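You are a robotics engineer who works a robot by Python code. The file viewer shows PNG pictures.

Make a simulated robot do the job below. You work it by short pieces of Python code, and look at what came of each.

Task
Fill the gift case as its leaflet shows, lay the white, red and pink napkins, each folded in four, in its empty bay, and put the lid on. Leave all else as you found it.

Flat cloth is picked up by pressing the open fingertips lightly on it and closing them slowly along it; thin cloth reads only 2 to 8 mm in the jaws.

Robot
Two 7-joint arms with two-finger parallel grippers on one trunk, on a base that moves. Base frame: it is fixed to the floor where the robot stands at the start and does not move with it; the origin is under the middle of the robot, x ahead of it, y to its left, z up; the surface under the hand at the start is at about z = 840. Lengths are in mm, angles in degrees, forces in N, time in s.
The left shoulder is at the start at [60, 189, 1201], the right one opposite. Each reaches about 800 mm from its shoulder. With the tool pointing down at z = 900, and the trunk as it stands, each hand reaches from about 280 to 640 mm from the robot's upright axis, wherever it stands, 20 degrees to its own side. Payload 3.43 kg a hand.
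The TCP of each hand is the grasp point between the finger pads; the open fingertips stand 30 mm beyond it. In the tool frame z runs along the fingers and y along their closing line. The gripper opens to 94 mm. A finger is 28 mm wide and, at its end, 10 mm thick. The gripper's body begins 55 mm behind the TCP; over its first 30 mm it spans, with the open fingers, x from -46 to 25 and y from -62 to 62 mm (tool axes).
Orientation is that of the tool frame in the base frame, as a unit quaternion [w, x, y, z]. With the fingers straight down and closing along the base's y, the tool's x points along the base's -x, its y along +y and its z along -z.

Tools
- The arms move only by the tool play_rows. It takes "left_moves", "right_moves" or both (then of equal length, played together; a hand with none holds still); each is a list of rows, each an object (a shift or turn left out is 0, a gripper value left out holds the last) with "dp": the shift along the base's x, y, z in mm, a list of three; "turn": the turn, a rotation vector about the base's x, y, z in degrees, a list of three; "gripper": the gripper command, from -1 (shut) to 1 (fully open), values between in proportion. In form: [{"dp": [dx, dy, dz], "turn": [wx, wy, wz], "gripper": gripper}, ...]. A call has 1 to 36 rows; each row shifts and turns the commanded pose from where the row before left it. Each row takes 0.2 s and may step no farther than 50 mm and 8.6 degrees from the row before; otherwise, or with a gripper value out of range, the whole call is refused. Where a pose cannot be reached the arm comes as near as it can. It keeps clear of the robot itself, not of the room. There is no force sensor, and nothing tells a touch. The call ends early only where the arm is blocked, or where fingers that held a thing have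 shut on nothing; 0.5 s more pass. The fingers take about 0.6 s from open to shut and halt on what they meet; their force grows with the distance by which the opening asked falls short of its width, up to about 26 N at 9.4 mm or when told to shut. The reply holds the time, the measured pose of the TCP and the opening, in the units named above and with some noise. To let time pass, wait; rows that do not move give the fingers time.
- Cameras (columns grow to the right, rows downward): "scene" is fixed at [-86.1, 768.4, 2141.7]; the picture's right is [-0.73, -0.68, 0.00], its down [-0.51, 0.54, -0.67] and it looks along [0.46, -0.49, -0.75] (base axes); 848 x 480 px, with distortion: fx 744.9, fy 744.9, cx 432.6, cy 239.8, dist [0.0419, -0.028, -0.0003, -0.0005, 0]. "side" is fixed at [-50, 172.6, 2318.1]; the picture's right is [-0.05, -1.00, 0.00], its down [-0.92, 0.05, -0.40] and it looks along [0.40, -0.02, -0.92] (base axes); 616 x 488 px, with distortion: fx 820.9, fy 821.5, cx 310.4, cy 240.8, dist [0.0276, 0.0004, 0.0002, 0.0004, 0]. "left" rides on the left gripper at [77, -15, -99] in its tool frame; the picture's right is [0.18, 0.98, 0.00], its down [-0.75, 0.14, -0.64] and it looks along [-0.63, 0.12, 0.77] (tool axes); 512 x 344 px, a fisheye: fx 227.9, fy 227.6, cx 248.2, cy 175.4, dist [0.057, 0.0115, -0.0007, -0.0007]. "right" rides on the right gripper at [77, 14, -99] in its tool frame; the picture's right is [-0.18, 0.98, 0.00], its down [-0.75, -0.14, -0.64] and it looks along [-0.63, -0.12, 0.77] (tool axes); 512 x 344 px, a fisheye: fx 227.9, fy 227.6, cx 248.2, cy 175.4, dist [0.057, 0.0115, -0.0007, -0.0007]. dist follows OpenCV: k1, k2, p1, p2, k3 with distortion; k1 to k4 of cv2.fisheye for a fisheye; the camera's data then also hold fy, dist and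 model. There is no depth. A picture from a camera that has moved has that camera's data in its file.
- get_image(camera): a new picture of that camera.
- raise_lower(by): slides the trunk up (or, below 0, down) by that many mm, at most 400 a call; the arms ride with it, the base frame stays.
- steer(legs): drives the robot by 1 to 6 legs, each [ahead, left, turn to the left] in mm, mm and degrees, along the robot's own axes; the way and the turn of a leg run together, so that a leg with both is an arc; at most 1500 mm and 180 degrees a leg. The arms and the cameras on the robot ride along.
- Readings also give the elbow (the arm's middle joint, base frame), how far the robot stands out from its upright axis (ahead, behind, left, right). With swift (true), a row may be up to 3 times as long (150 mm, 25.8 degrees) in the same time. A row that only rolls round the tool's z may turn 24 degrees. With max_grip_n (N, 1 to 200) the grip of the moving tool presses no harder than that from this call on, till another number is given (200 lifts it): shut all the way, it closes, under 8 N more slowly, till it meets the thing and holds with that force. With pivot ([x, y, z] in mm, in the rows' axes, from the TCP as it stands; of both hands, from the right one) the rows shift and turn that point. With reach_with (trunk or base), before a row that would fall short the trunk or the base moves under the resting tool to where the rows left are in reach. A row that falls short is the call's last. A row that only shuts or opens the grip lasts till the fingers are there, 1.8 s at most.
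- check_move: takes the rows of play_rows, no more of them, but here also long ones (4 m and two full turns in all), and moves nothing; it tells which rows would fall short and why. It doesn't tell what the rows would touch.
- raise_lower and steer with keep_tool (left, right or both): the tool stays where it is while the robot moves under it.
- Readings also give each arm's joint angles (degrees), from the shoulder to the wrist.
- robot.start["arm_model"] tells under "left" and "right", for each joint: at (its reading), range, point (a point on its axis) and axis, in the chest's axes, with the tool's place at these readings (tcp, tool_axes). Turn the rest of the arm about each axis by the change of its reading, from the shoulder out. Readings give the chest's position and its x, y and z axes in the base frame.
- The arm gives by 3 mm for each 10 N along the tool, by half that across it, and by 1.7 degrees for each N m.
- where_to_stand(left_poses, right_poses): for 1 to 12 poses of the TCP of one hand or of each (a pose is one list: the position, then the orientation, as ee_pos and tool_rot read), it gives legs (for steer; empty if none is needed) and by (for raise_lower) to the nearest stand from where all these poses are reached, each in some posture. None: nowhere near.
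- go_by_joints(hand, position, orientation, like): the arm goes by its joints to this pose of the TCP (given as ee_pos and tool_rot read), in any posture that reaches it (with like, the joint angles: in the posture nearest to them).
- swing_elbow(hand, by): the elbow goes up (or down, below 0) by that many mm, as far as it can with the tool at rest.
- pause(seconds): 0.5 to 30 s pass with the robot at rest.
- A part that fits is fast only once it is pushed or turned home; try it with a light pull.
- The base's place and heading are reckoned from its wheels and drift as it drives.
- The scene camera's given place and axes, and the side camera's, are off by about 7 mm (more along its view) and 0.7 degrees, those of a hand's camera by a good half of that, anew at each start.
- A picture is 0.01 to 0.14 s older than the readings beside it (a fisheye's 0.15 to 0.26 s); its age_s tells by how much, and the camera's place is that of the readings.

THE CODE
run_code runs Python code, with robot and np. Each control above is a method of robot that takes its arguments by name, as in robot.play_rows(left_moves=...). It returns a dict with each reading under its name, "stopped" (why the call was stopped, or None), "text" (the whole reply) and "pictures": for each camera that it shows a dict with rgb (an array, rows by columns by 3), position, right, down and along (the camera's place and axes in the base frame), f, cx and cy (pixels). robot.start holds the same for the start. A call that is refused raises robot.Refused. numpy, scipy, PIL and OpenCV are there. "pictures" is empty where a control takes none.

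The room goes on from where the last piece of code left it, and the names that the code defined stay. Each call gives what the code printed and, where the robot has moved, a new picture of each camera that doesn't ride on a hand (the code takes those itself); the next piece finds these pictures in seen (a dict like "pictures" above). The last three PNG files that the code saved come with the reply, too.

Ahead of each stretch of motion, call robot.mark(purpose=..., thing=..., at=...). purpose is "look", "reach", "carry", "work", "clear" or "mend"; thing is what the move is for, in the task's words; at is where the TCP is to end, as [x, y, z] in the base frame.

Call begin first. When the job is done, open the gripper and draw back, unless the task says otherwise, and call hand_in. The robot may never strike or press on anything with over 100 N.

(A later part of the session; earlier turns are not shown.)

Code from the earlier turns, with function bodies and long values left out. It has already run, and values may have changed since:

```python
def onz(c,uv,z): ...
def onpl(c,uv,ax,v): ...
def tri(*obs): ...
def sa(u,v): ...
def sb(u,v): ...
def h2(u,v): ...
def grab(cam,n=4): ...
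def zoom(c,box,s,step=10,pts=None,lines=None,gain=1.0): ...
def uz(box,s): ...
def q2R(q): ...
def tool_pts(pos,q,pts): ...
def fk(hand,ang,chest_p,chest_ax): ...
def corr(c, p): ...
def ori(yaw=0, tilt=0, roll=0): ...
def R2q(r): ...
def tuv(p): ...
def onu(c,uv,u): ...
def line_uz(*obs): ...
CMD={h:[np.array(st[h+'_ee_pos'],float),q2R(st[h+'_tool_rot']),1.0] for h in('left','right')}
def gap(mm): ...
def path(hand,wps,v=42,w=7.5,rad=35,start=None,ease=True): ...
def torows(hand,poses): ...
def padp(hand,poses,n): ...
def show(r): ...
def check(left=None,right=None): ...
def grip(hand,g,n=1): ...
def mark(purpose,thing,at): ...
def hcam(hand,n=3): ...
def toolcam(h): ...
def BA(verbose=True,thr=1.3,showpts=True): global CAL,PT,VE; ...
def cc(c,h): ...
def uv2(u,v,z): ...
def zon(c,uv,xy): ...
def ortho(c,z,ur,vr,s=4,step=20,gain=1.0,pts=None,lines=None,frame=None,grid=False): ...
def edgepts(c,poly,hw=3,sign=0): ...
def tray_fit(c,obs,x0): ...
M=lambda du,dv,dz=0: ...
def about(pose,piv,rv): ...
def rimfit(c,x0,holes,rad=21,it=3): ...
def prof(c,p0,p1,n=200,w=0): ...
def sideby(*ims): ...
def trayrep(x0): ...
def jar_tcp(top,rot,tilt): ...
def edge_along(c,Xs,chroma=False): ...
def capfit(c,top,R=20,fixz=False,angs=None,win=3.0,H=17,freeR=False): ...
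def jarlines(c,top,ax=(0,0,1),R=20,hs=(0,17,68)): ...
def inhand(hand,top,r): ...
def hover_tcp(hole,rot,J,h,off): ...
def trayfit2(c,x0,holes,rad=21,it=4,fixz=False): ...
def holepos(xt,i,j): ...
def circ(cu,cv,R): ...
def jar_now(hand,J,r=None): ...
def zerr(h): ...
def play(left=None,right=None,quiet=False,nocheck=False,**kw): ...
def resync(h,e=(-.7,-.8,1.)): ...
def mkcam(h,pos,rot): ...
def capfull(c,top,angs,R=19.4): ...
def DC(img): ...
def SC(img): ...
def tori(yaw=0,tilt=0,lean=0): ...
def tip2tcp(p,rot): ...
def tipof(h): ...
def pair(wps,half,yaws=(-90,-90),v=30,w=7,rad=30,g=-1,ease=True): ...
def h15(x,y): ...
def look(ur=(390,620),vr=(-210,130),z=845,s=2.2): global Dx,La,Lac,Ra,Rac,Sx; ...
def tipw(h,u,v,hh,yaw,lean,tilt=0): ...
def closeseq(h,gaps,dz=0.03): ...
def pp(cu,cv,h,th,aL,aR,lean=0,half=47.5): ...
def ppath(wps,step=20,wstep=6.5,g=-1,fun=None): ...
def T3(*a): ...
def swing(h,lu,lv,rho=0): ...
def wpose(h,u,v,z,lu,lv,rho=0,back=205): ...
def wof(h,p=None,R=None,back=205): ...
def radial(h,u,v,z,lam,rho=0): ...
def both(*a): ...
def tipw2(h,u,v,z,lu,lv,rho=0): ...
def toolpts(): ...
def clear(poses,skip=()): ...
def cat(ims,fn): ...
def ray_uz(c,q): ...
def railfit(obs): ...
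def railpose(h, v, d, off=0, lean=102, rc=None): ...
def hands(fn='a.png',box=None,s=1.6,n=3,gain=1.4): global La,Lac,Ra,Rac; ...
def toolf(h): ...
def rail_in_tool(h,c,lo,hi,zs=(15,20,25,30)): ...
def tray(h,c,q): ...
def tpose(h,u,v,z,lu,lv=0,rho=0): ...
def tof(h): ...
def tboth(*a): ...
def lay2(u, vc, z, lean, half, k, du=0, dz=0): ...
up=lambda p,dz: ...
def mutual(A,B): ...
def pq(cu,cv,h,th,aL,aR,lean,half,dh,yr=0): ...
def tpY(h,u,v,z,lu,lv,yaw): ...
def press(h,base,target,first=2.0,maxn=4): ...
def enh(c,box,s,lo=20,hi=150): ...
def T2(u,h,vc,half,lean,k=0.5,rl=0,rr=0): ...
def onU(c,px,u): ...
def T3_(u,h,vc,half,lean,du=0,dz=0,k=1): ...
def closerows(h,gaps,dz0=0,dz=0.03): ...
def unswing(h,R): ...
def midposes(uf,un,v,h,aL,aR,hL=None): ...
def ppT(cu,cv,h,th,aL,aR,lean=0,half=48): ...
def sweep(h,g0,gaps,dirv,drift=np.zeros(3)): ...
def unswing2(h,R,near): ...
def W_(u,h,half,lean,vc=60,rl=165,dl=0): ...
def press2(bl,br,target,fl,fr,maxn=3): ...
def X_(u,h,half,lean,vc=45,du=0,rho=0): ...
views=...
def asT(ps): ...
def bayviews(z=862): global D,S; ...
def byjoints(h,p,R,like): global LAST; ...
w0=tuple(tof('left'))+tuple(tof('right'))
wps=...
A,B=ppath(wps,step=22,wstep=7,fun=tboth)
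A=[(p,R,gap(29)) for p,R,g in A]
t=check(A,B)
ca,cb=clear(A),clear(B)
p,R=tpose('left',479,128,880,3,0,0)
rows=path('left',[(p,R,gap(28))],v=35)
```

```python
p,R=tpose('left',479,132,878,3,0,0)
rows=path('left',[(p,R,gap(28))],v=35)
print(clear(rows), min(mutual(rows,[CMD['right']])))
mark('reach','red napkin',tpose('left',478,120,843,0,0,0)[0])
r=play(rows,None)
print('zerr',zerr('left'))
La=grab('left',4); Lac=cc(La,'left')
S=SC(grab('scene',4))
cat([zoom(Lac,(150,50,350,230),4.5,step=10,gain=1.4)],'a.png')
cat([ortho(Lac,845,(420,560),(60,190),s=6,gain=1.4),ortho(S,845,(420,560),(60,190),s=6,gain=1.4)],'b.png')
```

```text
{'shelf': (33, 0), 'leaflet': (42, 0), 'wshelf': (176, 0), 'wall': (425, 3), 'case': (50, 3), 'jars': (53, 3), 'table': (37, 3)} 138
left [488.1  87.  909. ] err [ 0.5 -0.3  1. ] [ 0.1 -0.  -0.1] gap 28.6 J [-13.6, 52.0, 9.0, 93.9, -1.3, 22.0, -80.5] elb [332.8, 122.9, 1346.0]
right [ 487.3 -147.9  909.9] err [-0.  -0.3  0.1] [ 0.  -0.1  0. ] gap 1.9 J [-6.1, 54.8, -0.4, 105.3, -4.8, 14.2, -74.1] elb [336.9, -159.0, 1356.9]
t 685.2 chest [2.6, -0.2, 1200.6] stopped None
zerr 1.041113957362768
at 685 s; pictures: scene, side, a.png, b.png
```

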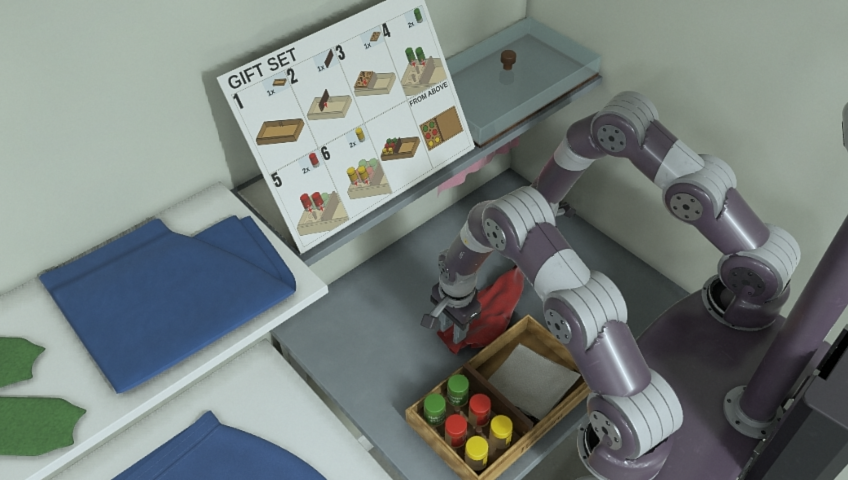

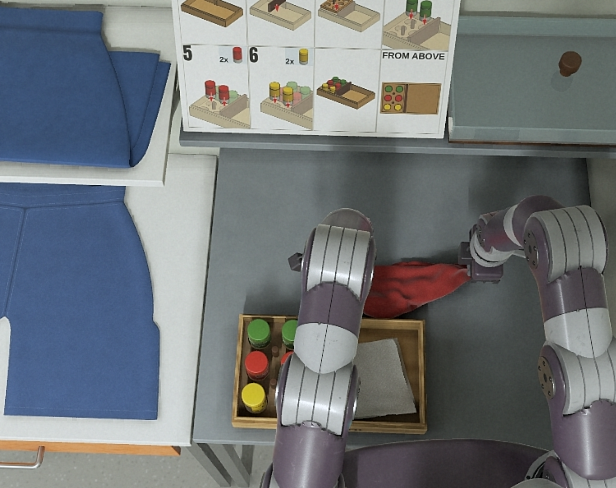

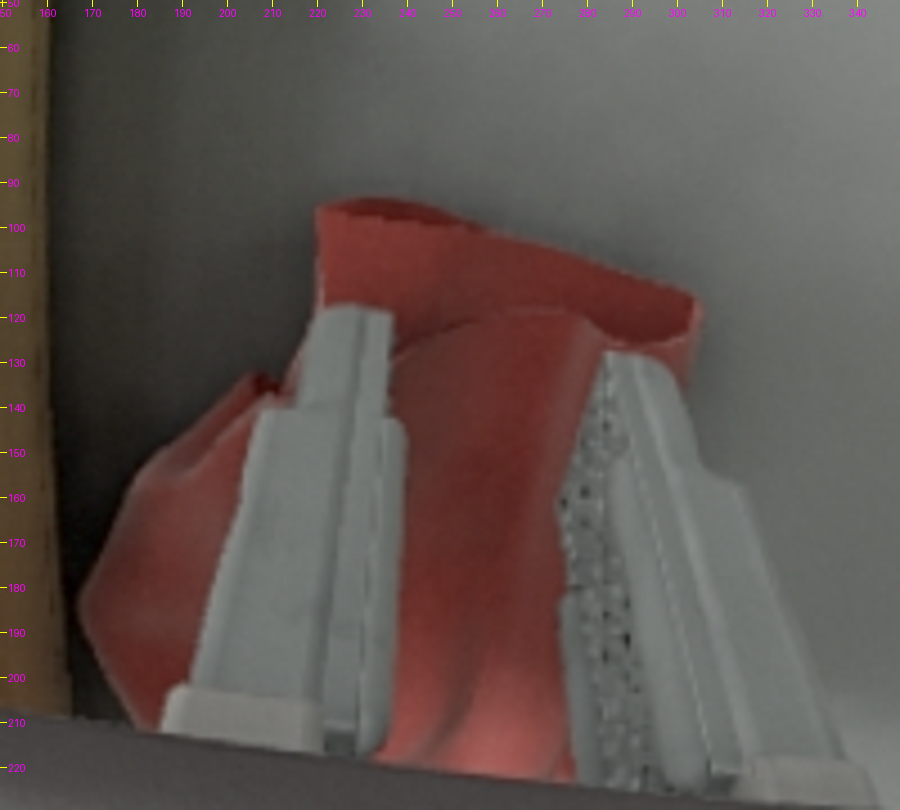

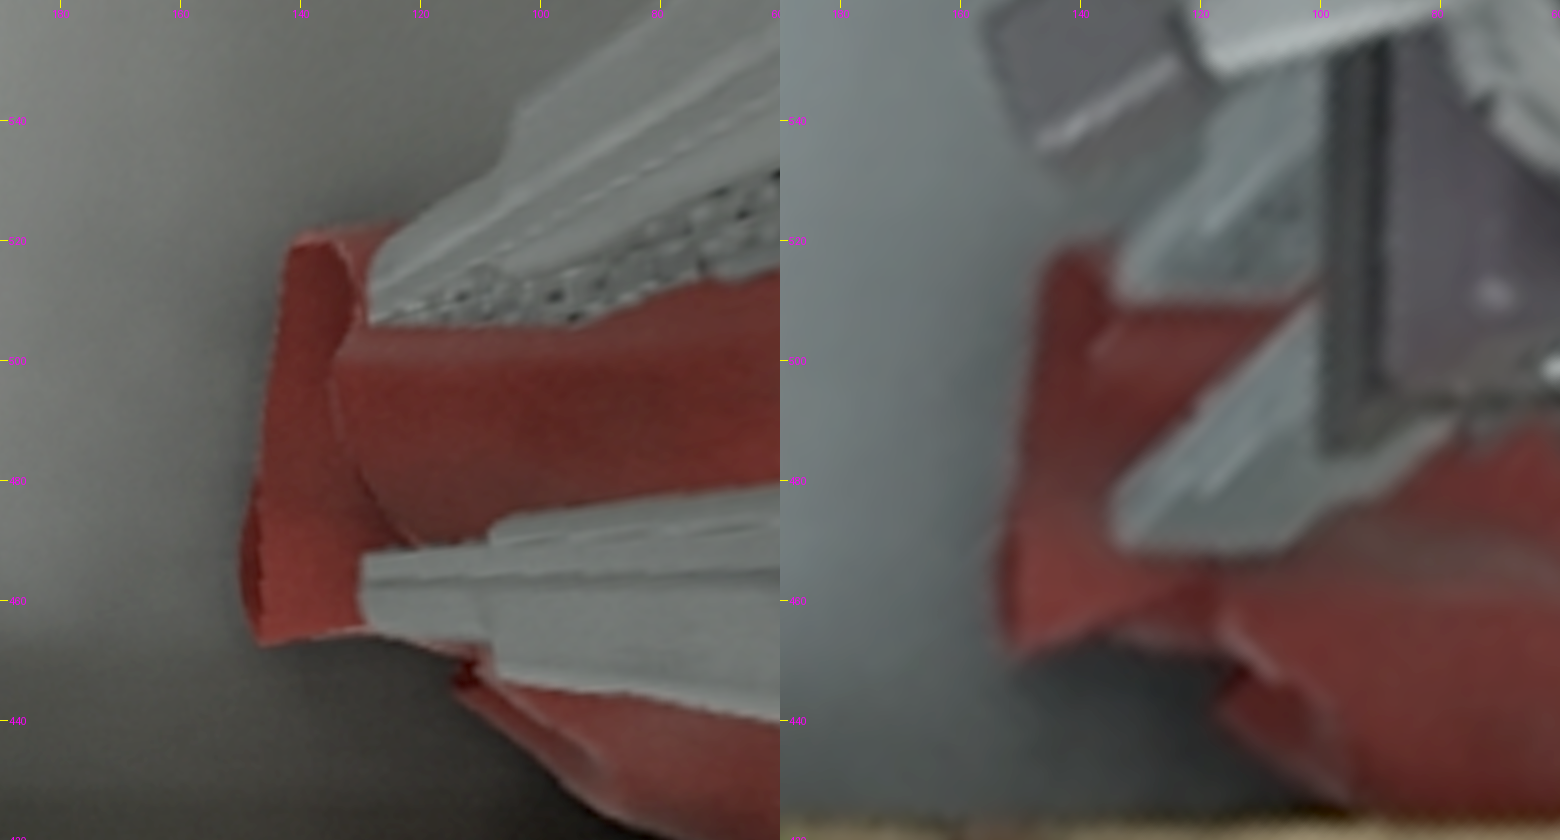

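```python
p1,R1=tpose('left',479,106,866,1,0,0)
p,R=tpose('left',479,103,852,0,0,0)
rows=path('left',[(p1,R1,gap(27)),(p,R,gap(27))],v=22,rad=8)
r=play(rows,None)
b=zerr('left'); print('base',b)
La=grab('left',4); Lac=cc(La,'left')
cat([zoom(Lac,(150,50,350,230),4.5,step=10,gain=1.4)],'a.png')
```

```text
left [486.9  58.2 883.3] err [ 0.4 -0.1  1.3] [ 0.2 -0.   0. ] gap 26.6 J [-17.2, 58.0, 8.2, 87.7, -0.5, 26.0, -77.7] elb [340.9, 102.1, 1317.0]
right [ 487.3 -148.   909.9] err [-0.  -0.4  0.1] [ 0.  -0.1  0. ] gap 1.9 J [-6.1, 54.8, -0.4, 105.3, -4.8, 14.2, -74.1] elb [336.9, -159.0, 1356.9]
t 686.5 chest [2.6, -0.4, 1200.6] stopped None
base 1.2999999999999545
at 687 s; pictures: scene, side, a.png
```

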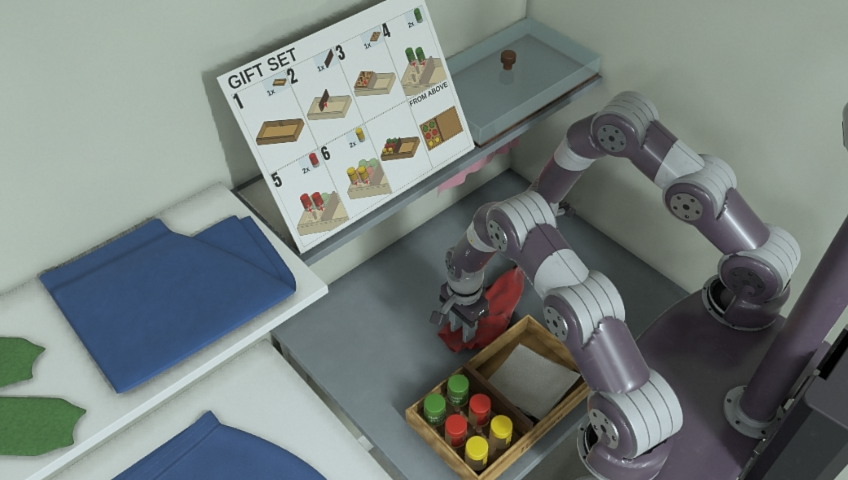

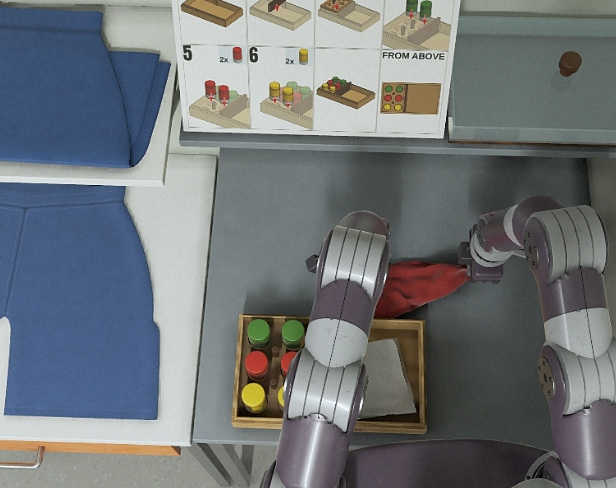

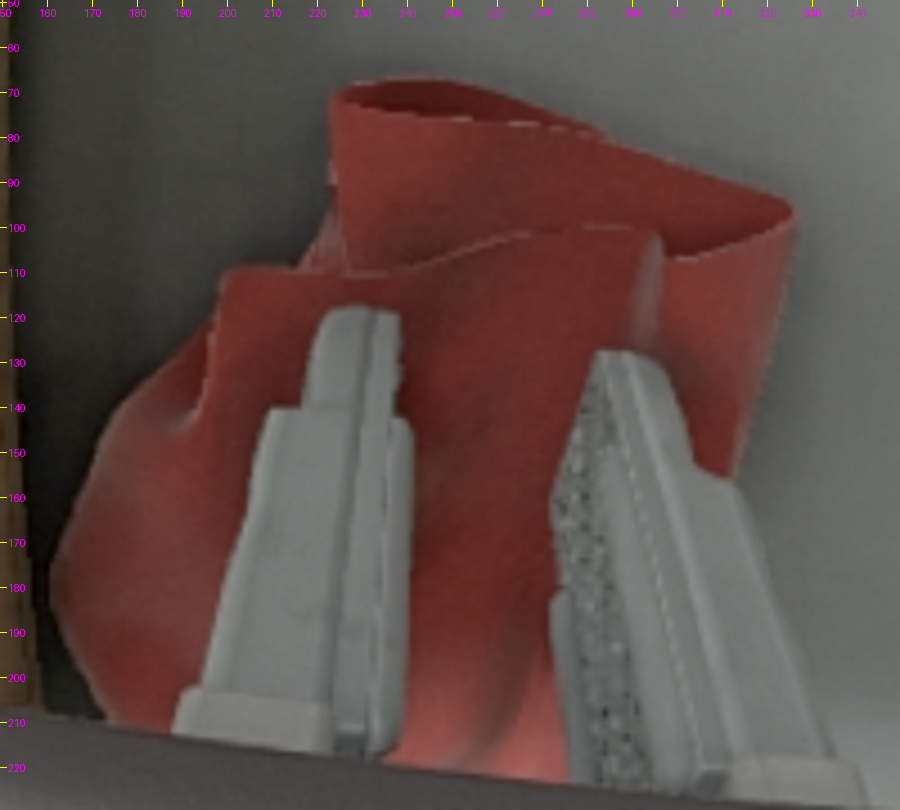

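```python
mark('reach','red napkin',tpose('left',479,103,845,0,0,0)[0])
press('left',1.3,1.4,first=5.0,maxn=4)
La=grab('left',4); Lac=cc(La,'left')
cat([zoom(Lac,(150,50,350,230),4.5,step=10,gain=1.4)],'a.png')
print(tof('left'))
```

```text
left cmd 877.0 rep 878.3 over -0.0
left cmd 875.2 rep 876.5 over -0.0
left cmd 873.4 rep 875.5 over 0.8
left cmd 872.7 rep 875.6 over 1.59
[479.  103.  842.7   0.    0.   -0. ]
at 688 s; pictures: scene, side, a.png
```

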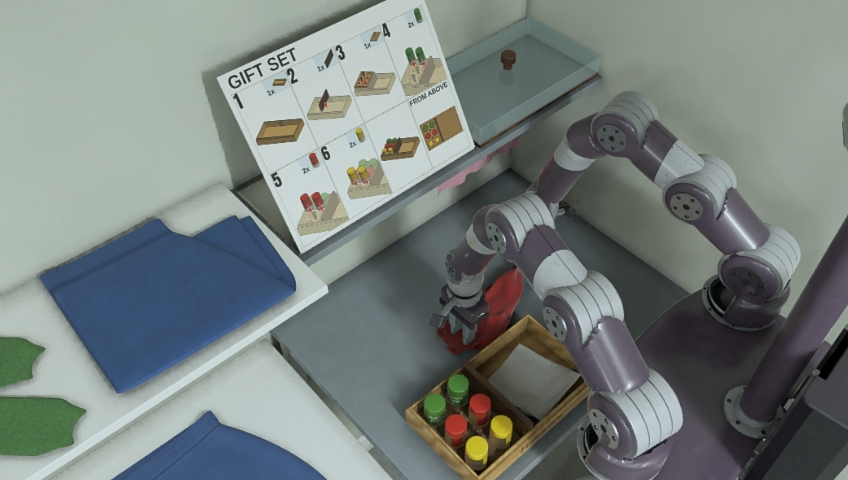

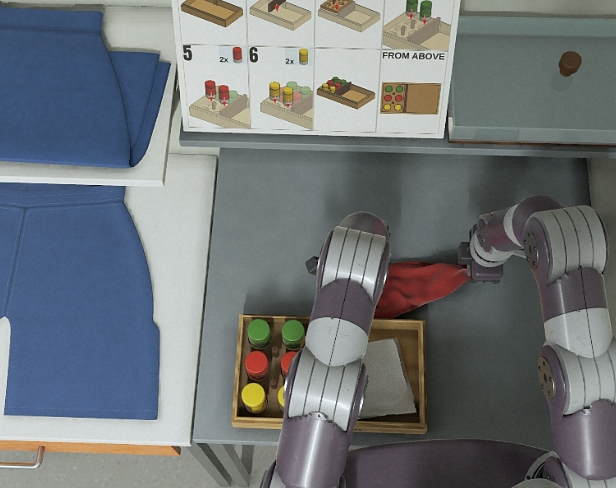

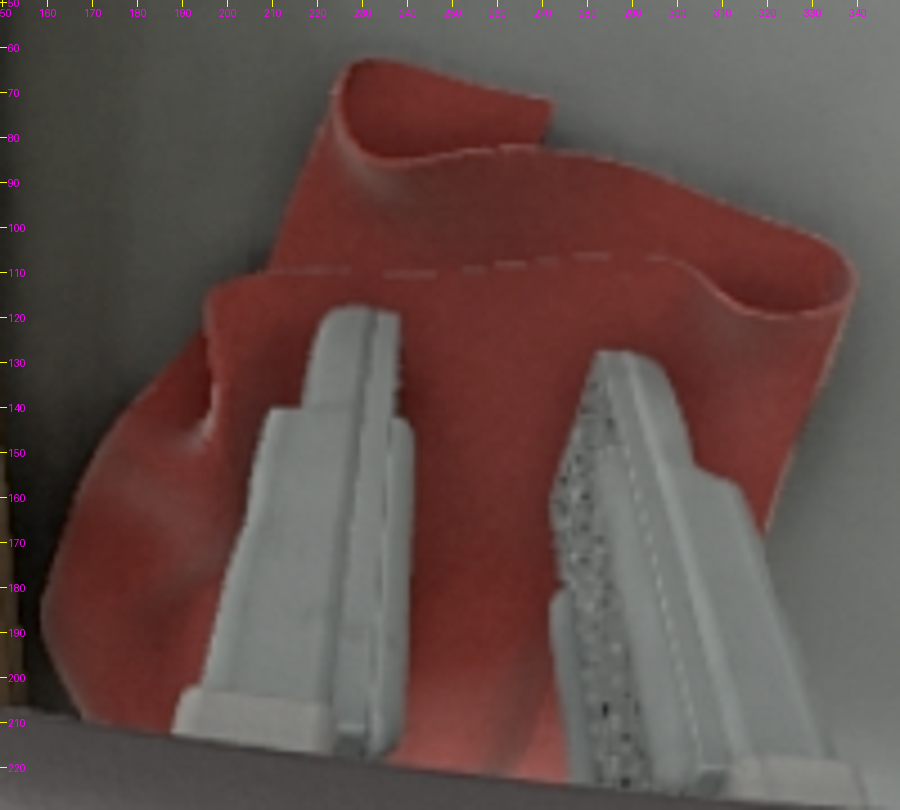

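```python
pts=[(272,72,841),(250,67,841),(232,62,843),(225,68,849),(226,79,854),(238,86,854),(265,82,847),(285,86,843),(310,96,841),(332,103,842),(339,112,849),(334,118,855),(320,120,855),(308,113,851),(298,107,846),(280,106,845),(262,108,845)]
P=np.array([tuv(onz(Lac,(x,y),z)) for x,y,z in pts]); print(P.round(0)); print(np.r_[0,np.cumsum(np.linalg.norm(np.diff(P,axis=0),axis=1))].round(0))
print(tuv(onz(Lac,(196,115),848)))
```

```text
[[479. 148. 841.]
 [466. 149. 841.]
 [456. 150. 843.]
 [453. 148. 849.]
 [455. 143. 854.]
 [461. 140. 854.]
 [476. 143. 847.]
 [488. 142. 843.]
 [505. 139. 841.]
 [520. 138. 842.]
 [523. 136. 849.]
 [519. 134. 855.]
 [511. 131. 855.]
 [504. 132. 851.]
 [498. 132. 846.]
 [488. 130. 845.]
 [478. 127. 845.]]
[  0.  13.  23.  31.  38.  45.  61.  74.  91. 106. 114. 122. 131. 139. 146. 157. 168.]
[439.6 116.8 848. ]
at 688 s; pictures: none, as the robot has not moved
```

```python
rows=closerows('left',[24,21,18,15,12])
r=play(rows,None,quiet=True,max_grip_n=25)
print(r['left_finger_gap'],zerr('left'))
La=grab('left',3); Lac=cc(La,'left'); im1=zoom(Lac,(150,50,350,230),4,step=10,gain=1.4)
rows=closerows('left',[-1,-1,-1],dz0=0.6)
r=play(rows,None,max_grip_n=25)
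La=grab('left',3); Lac=cc(La,'left'); im2=zoom(Lac,(150,50,350,230),4,step=10,gain=1.4)
cat([im1,im2],'a.png')
```

```text
12.2 2.7099999999999227
left [486.7  58.  875.5] err [ 0.2 -0.3  2.4] [0.3 0.4 0. ] gap 0.0 J [-17.1, 59.4, 8.3, 86.5, -0.3, 26.1, -78.0] elb [343.1, 101.0, 1310.0]
right [ 487.2 -148.   910. ] err [-0.1 -0.4  0.2] [ 0.  -0.1  0. ] gap 1.9 J [-6.1, 54.9, -0.4, 105.3, -4.8, 14.2, -74.1] elb [338.0, -159.1, 1357.1]
t 691.7 chest [2.3, -0.3, 1200.6] stopped None
at 692 s; pictures: scene, side, a.png
```

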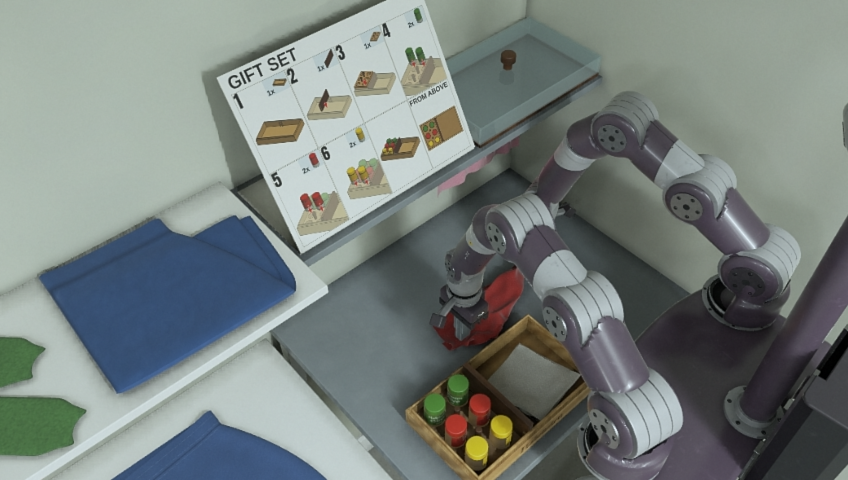

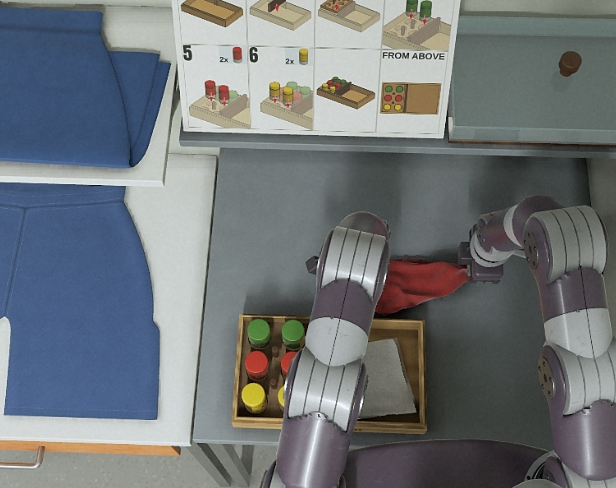

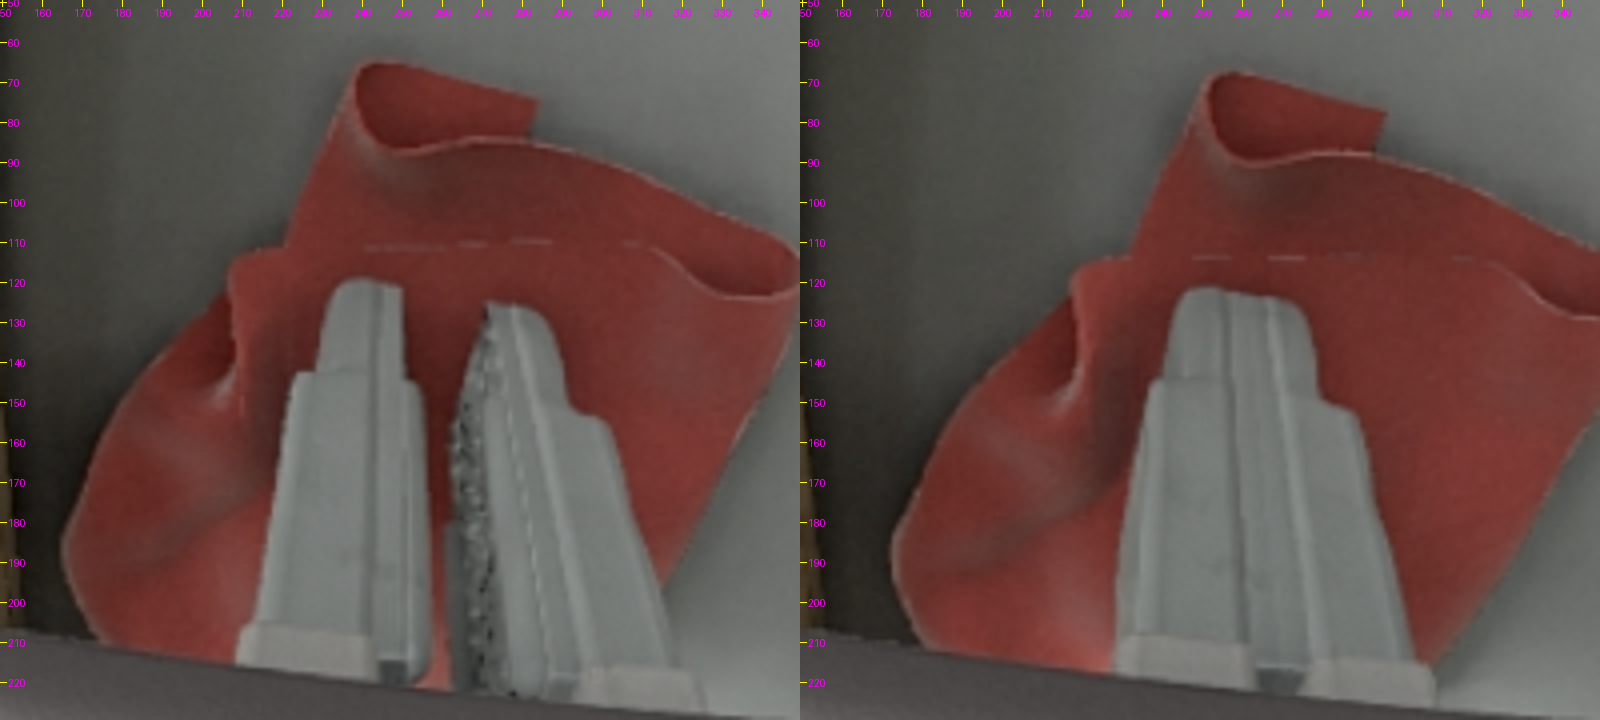

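```python
mark('mend','red napkin',tpose('left',492,103,843,-3,0,0)[0])
pa,Ra_=tpose('left',480,103,851,0,0,0)
pb,Rb_=tpose('left',492,104,855,-3,0,0)
pc,Rc_=tpose('left',492,104,847,-3,0,0)
rows=[(pa,Ra_,-1),((pa+pb)/2+np.array([0,0,3]),tpose('left',486,103,855,-1.5,0,0)[1],gap(15)),(pb,Rb_,gap(27)),(pb+np.array([0,0,-3]),Rb_,gap(27)),(pc,Rc_,gap(27))]
r=play(rows,None,max_grip_n=25)
b=zerr('left'); print(b)
press('left',1.3,1.6,first=3.6,maxn=3)
La=grab('left',4); Lac=cc(La,'left')
cat([zoom(Lac,(150,50,350,230),4.5,step=10,gain=1.4)],'a.png')
print(tof('left'))
```

```text
left [501.7  58.2 878.1] err [0.6 0.2 1.1] [ 0.1  0.2 -0.1] gap 27.4 J [-16.3, 62.6, 5.9, 80.9, 0.8, 33.6, -79.7] elb [349.2, 104.0, 1300.1]
right [ 487.5 -148.   909.9] err [ 0.2 -0.4  0.1] [ 0.  -0.1  0. ] gap 1.9 J [-6.1, 54.8, -0.4, 105.4, -4.8, 14.2, -74.1] elb [336.9, -158.9, 1357.0]
t 693.3 chest [2.9, -0.3, 1200.6] stopped None
1.1411139573627906
left cmd 873.4 rep 875.3 over 0.64
left cmd 872.3 rep 875.1 over 1.54
[492.  104.  842.3  -3.    0.   -0. ]
at 694 s; pictures: scene, side, a.png
```

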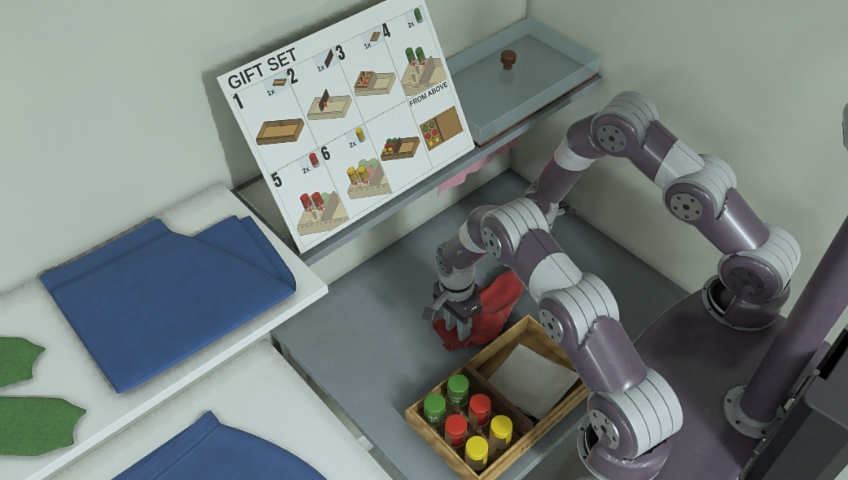

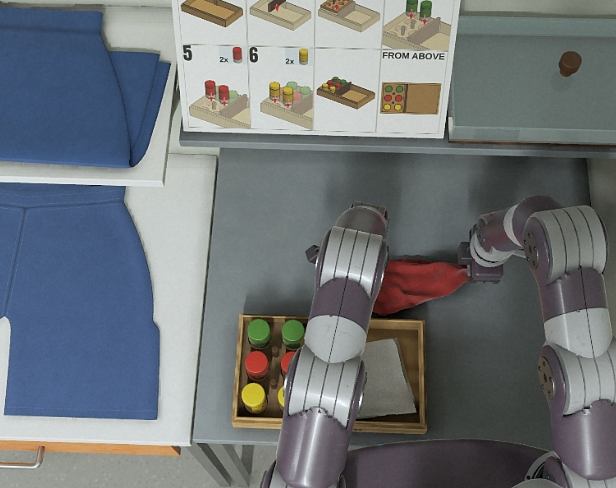

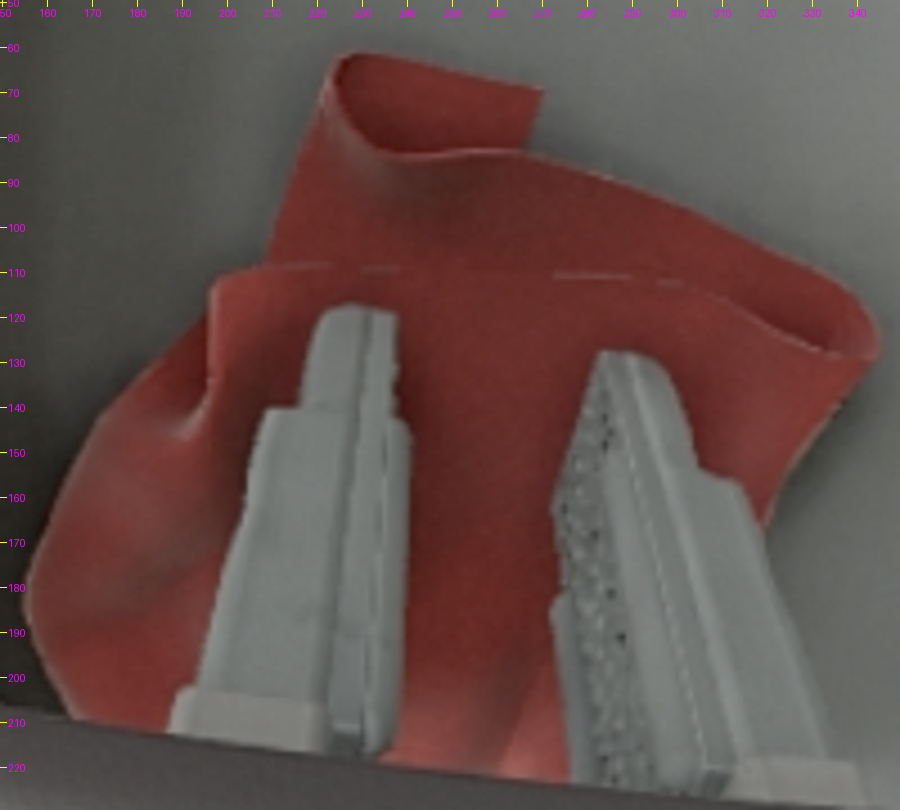

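```python
rows=closerows('left',[24,21,18,15],dz0=-0.3,dz=0.08)
r=play(rows,None,quiet=True,max_grip_n=25)
print(r['left_finger_gap'],zerr('left'))
La=grab('left',3); Lac=cc(La,'left'); im1=zoom(Lac,(150,50,350,230),4.5,step=10,gain=1.4)
cat([im1],'a.png')
```

```text
15.0 3.183832906395537
at 705 s; pictures: scene, side, a.png
```

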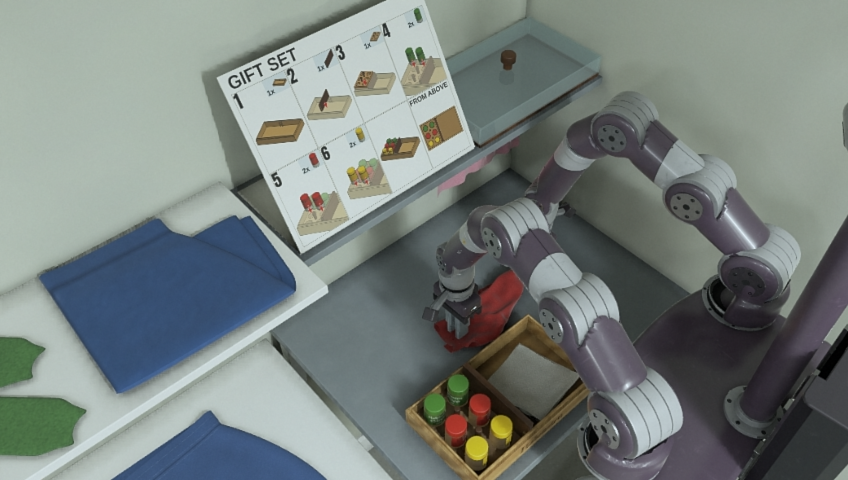

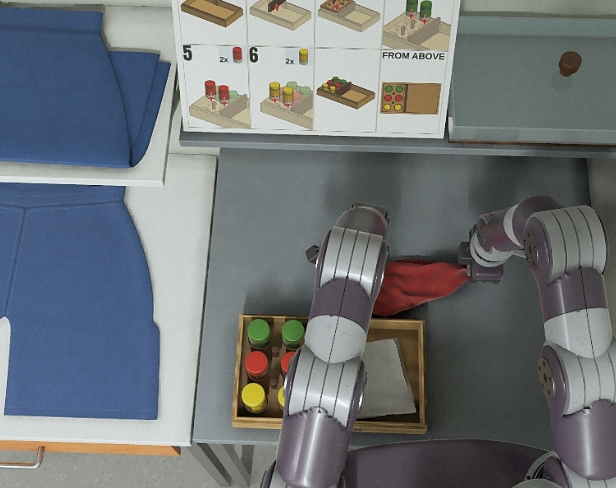

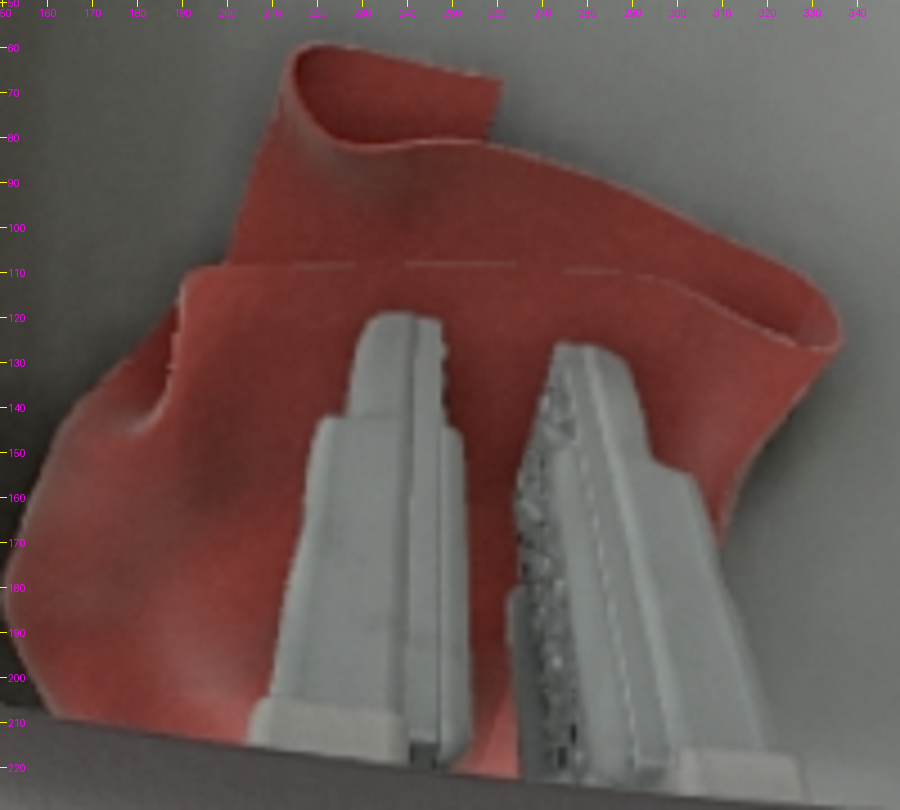

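```python
z0=tof('left')[2]; print(tof('left'))
rows=[tpose('left',492,104,z0+0.6,-3,0,0)+(gap(22),),tpose('left',492,104,z0+0.6,-3,0,0)+(gap(28),),tpose('left',492,104,z0+0.3,-2.5,0,0)+(gap(28),),tpose('left',492,104,z0-0.6,-1.9,0,0)+(gap(28),)]
r=play(rows,None,max_grip_n=25)
La=grab('left',3); Lac=cc(La,'left'); im1=zoom(Lac,(150,50,350,230),4,step=10,gain=1.4)
rows=[tpose('left',492,104,z0-0.7,-2.0,0,0)+(gap(25),),tpose('left',492,104,z0-0.8,-2.2,0,0)+(gap(21.5),)]
r=play(rows,None,max_grip_n=25)
La=grab('left',3); Lac=cc(La,'left'); im2=zoom(Lac,(150,50,350,230),4,step=10,gain=1.4)
cat([im1,im2],'a.png')
```

```text
[492.  104.  841.8  -3.    0.   -0. ]
left [501.3  57.5 874.9] err [ 0.8 -0.5  3.8] [0.  0.1 0.1] gap 27.8 J [-16.4, 62.5, 6.6, 81.3, 0.7, 31.6, -79.4] elb [349.0, 104.1, 1299.1]
right [ 487.1 -148.   910.1] err [-0.2 -0.4  0.3] [ 0.  -0.1  0. ] gap 1.9 J [-6.1, 54.9, -0.4, 105.3, -4.8, 14.2, -74.1] elb [338.0, -159.2, 1357.0]
t 706.7 chest [2.0, -0.4, 1200.6] stopped None
left [501.4  57.2 874.7] err [ 0.8 -0.8  3.8] [ 0.2 -0.4  0.1] gap 22.1 J [-16.5, 62.4, 6.6, 81.4, 0.4, 31.3, -79.0] elb [349.0, 102.9, 1299.0]
right [ 487.2 -148.   910. ] err [-0.1 -0.4  0.2] [ 0.  -0.1  0. ] gap 1.9 J [-6.1, 54.9, -0.5, 105.3, -4.8, 14.3, -74.2] elb [338.0, -159.2, 1357.0]
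t 707.2 chest [2.1, -0.4, 1200.6] stopped None
at 707 s; pictures: scene, side, a.png
```

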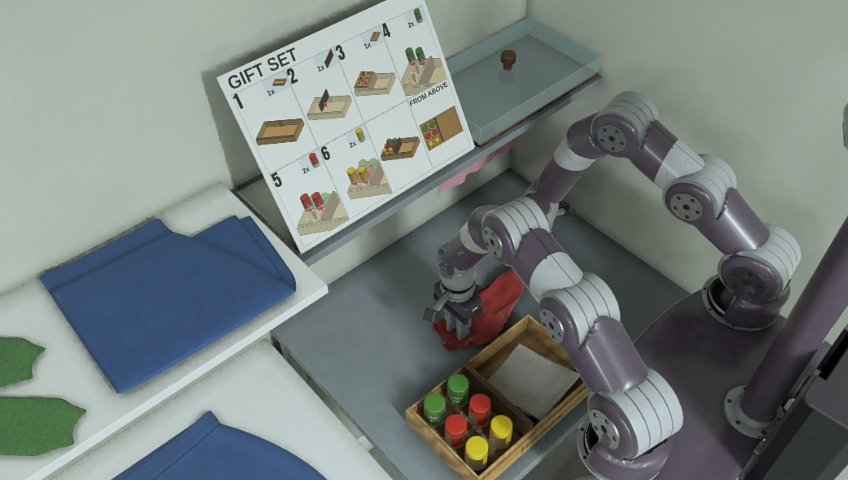

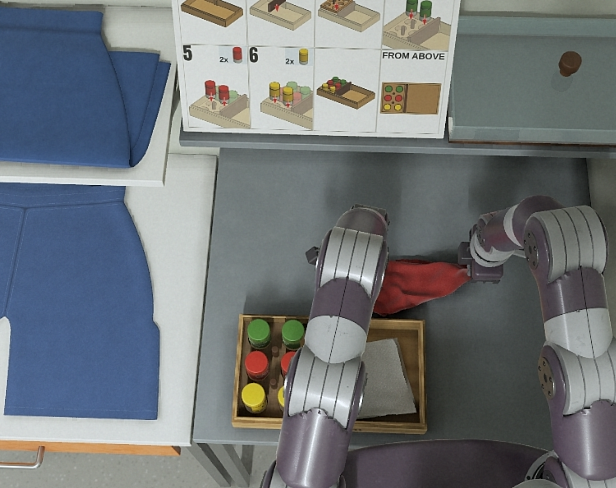

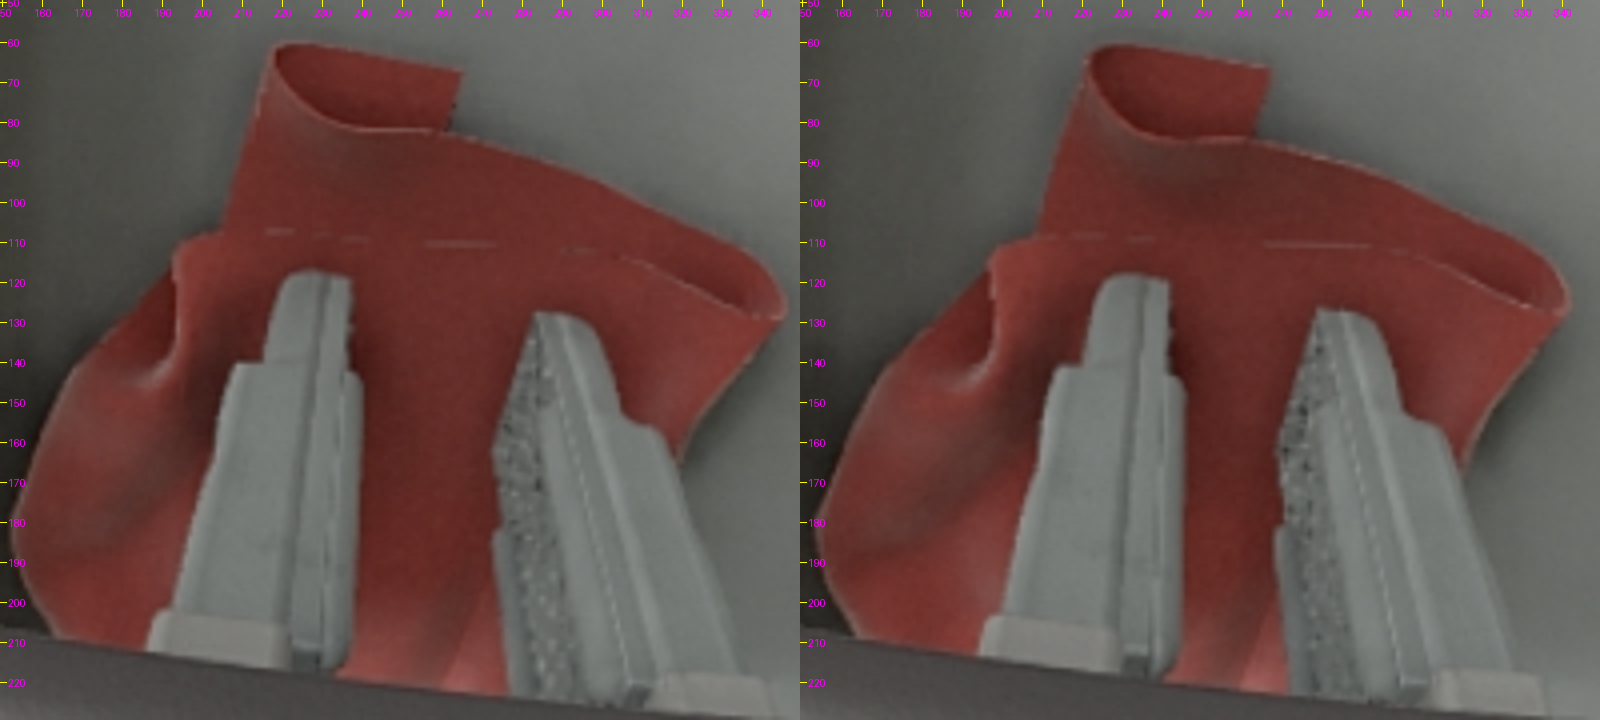

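```python
rows=[tpose('left',492,104,z0-0.7,-2.3,0,0)+(gap(18.3),),tpose('left',492,104,z0-0.6,-2.4,0,0)+(gap(15.2),),tpose('left',492,104,z0-0.5,-2.5,0,0)+(gap(12),)]
r=play(rows,None,max_grip_n=25)
La=grab('left',3); Lac=cc(La,'left'); im2=zoom(Lac,(150,50,350,230),4.5,step=10,gain=1.4)
cat([im2],'a.png')
```

```text
left [501.5  57.4 874.6] err [ 0.7 -0.6  3.4] [ 0.2 -0.4  0. ] gap 12.5 J [-16.5, 62.5, 6.5, 81.2, 0.4, 31.8, -79.1] elb [349.0, 102.9, 1299.0]
right [ 487.2 -148.1  910. ] err [-0.1 -0.5  0.2] [ 0.  -0.1  0. ] gap 1.9 J [-6.1, 54.8, -0.4, 105.3, -4.8, 14.2, -74.1] elb [338.0, -159.2, 1357.0]
t 707.9 chest [2.4, -0.5, 1200.6] stopped None
at 708 s; pictures: scene, side, a.png
```

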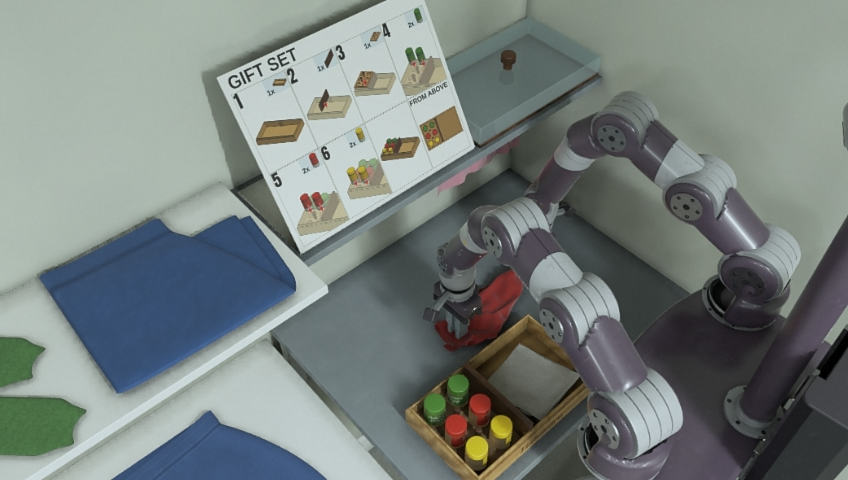

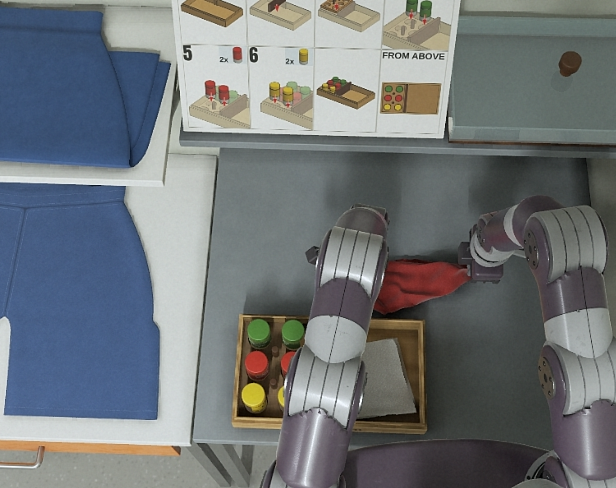

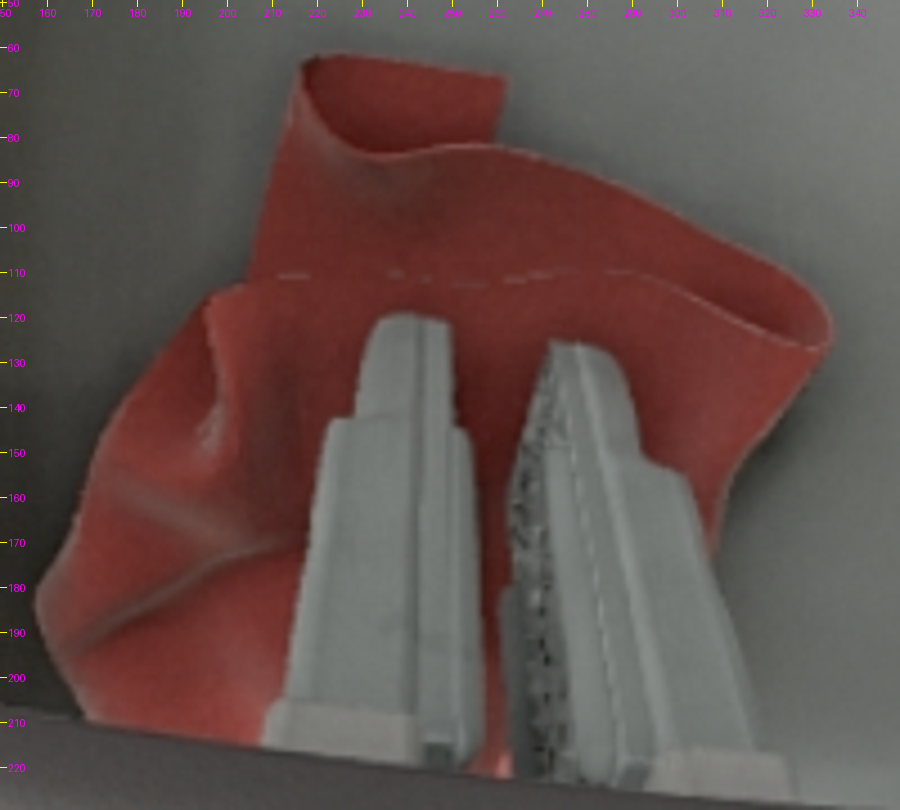

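```python
rows=[tpose('left',492,104,z0-0.4,-2.5,0,0)+(-1,),tpose('left',492,104,z0-0.1,-2.5,0,0)+(-1,),tpose('left',492,104,z0+0.4,-2.5,0,0)+(-1,)]
r=play(rows,None,max_grip_n=25)
La=grab('left',3); Lac=cc(La,'left'); im2=zoom(Lac,(150,50,350,230),4.5,step=10,gain=1.4)
cat([im2],'a.png')
```

```text
left [501.4  57.3 874.6] err [ 0.6 -0.7  2.5] [ 0.1 -0.3 -0.1] gap 1.6 J [-16.5, 62.5, 6.6, 81.2, 0.6, 31.8, -79.5] elb [349.1, 103.1, 1298.1]
right [ 487.2 -148.   909.9] err [-0.1 -0.4  0.1] [ 0.  -0.1  0. ] gap 1.9 J [-6.1, 54.8, -0.4, 105.3, -4.8, 14.2, -74.1] elb [338.0, -159.2, 1357.0]
t 709.1 chest [2.4, -0.4, 1200.6] stopped None
at 709 s; pictures: scene, side, a.png
```

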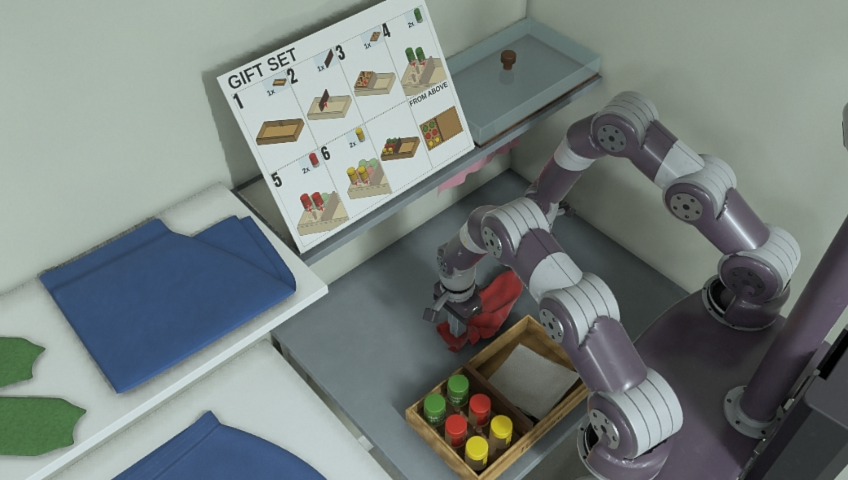

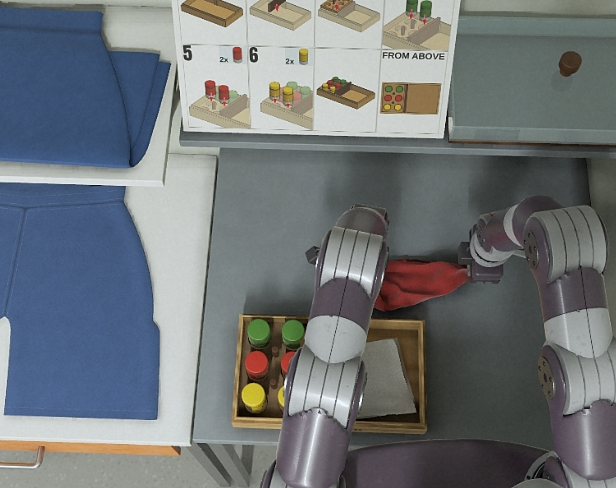

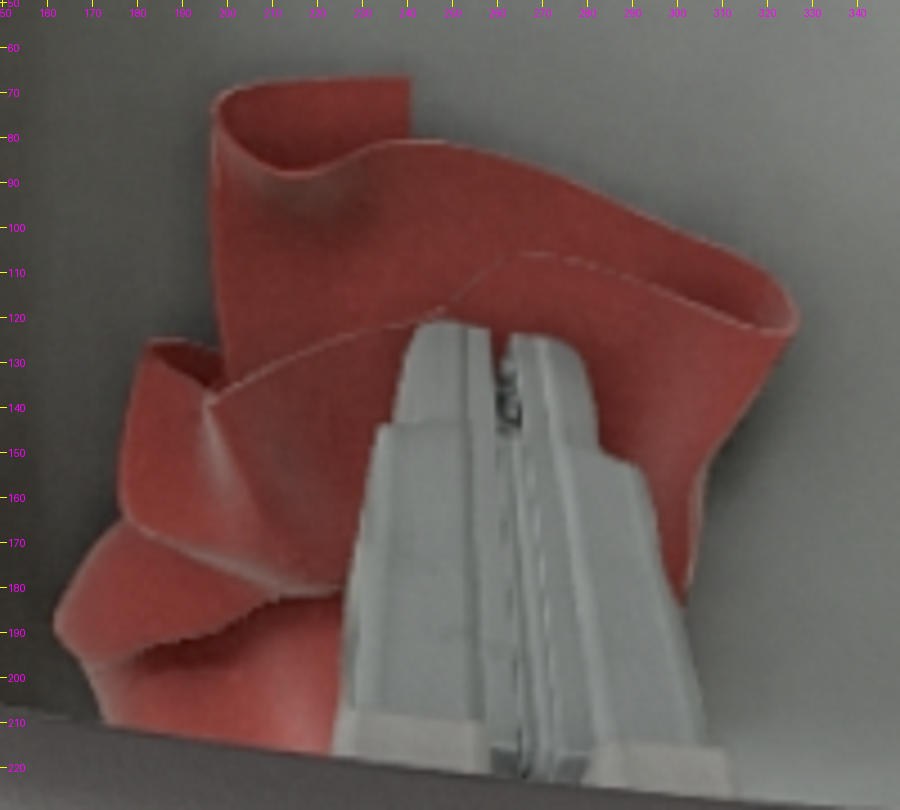

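```python
mark('work','red napkin',tpose('left',492,108,895,4,0,0)[0])
w0=tuple(tof('left'))+tuple(tof('right'))
w1=(492,104,858,-1,0,0, 502,-102,884,6,0,0)
w2=(492,108,900,5,0,0, 496,-98,897,6,0,0)
A,B=ppath([w0,w1,w2],step=14,fun=tboth)
print(len(A),min(mutual(A,B)),clear(A),clear(B))
r=play(A,B,max_grip_n=25)
views((380,640),(-160,220),860)
```

```text
6 110 {'shelf': (59, 5), 'leaflet': (72, 5), 'wshelf': (254, 5), 'wall': (397, 0), 'case': (48, 0), 'jars': (68, 0), 'table': (6, 0)} {'shelf': (62, 5), 'leaflet': (104, 5), 'wshelf': (456, 5), 'wall': (144, 0), 'case': (84, 0), 'jars': (240, 5), 'table': (39, 0)}
left [497.4  62.2 932. ] err [ 0.1 -0.1  2.1] [-0.  0.  0.] gap 1.6 J [-16.7, 49.6, 8.9, 92.7, -2.5, 23.8, -76.4] elb [323.0, 110.0, 1358.0]
right [ 481.5 -144.1  926.5] err [-0.2 -1.  -0.3] [ 0.  -0.1  0. ] gap 1.9 J [-6.7, 51.8, -0.5, 107.6, -4.8, 15.1, -73.5] elb [328.1, -157.1, 1372.1]
t 710.8 chest [2.6, -0.2, 1200.6] stopped None
at 711 s; pictures: scene, side, a.png, b.png, c.png
```

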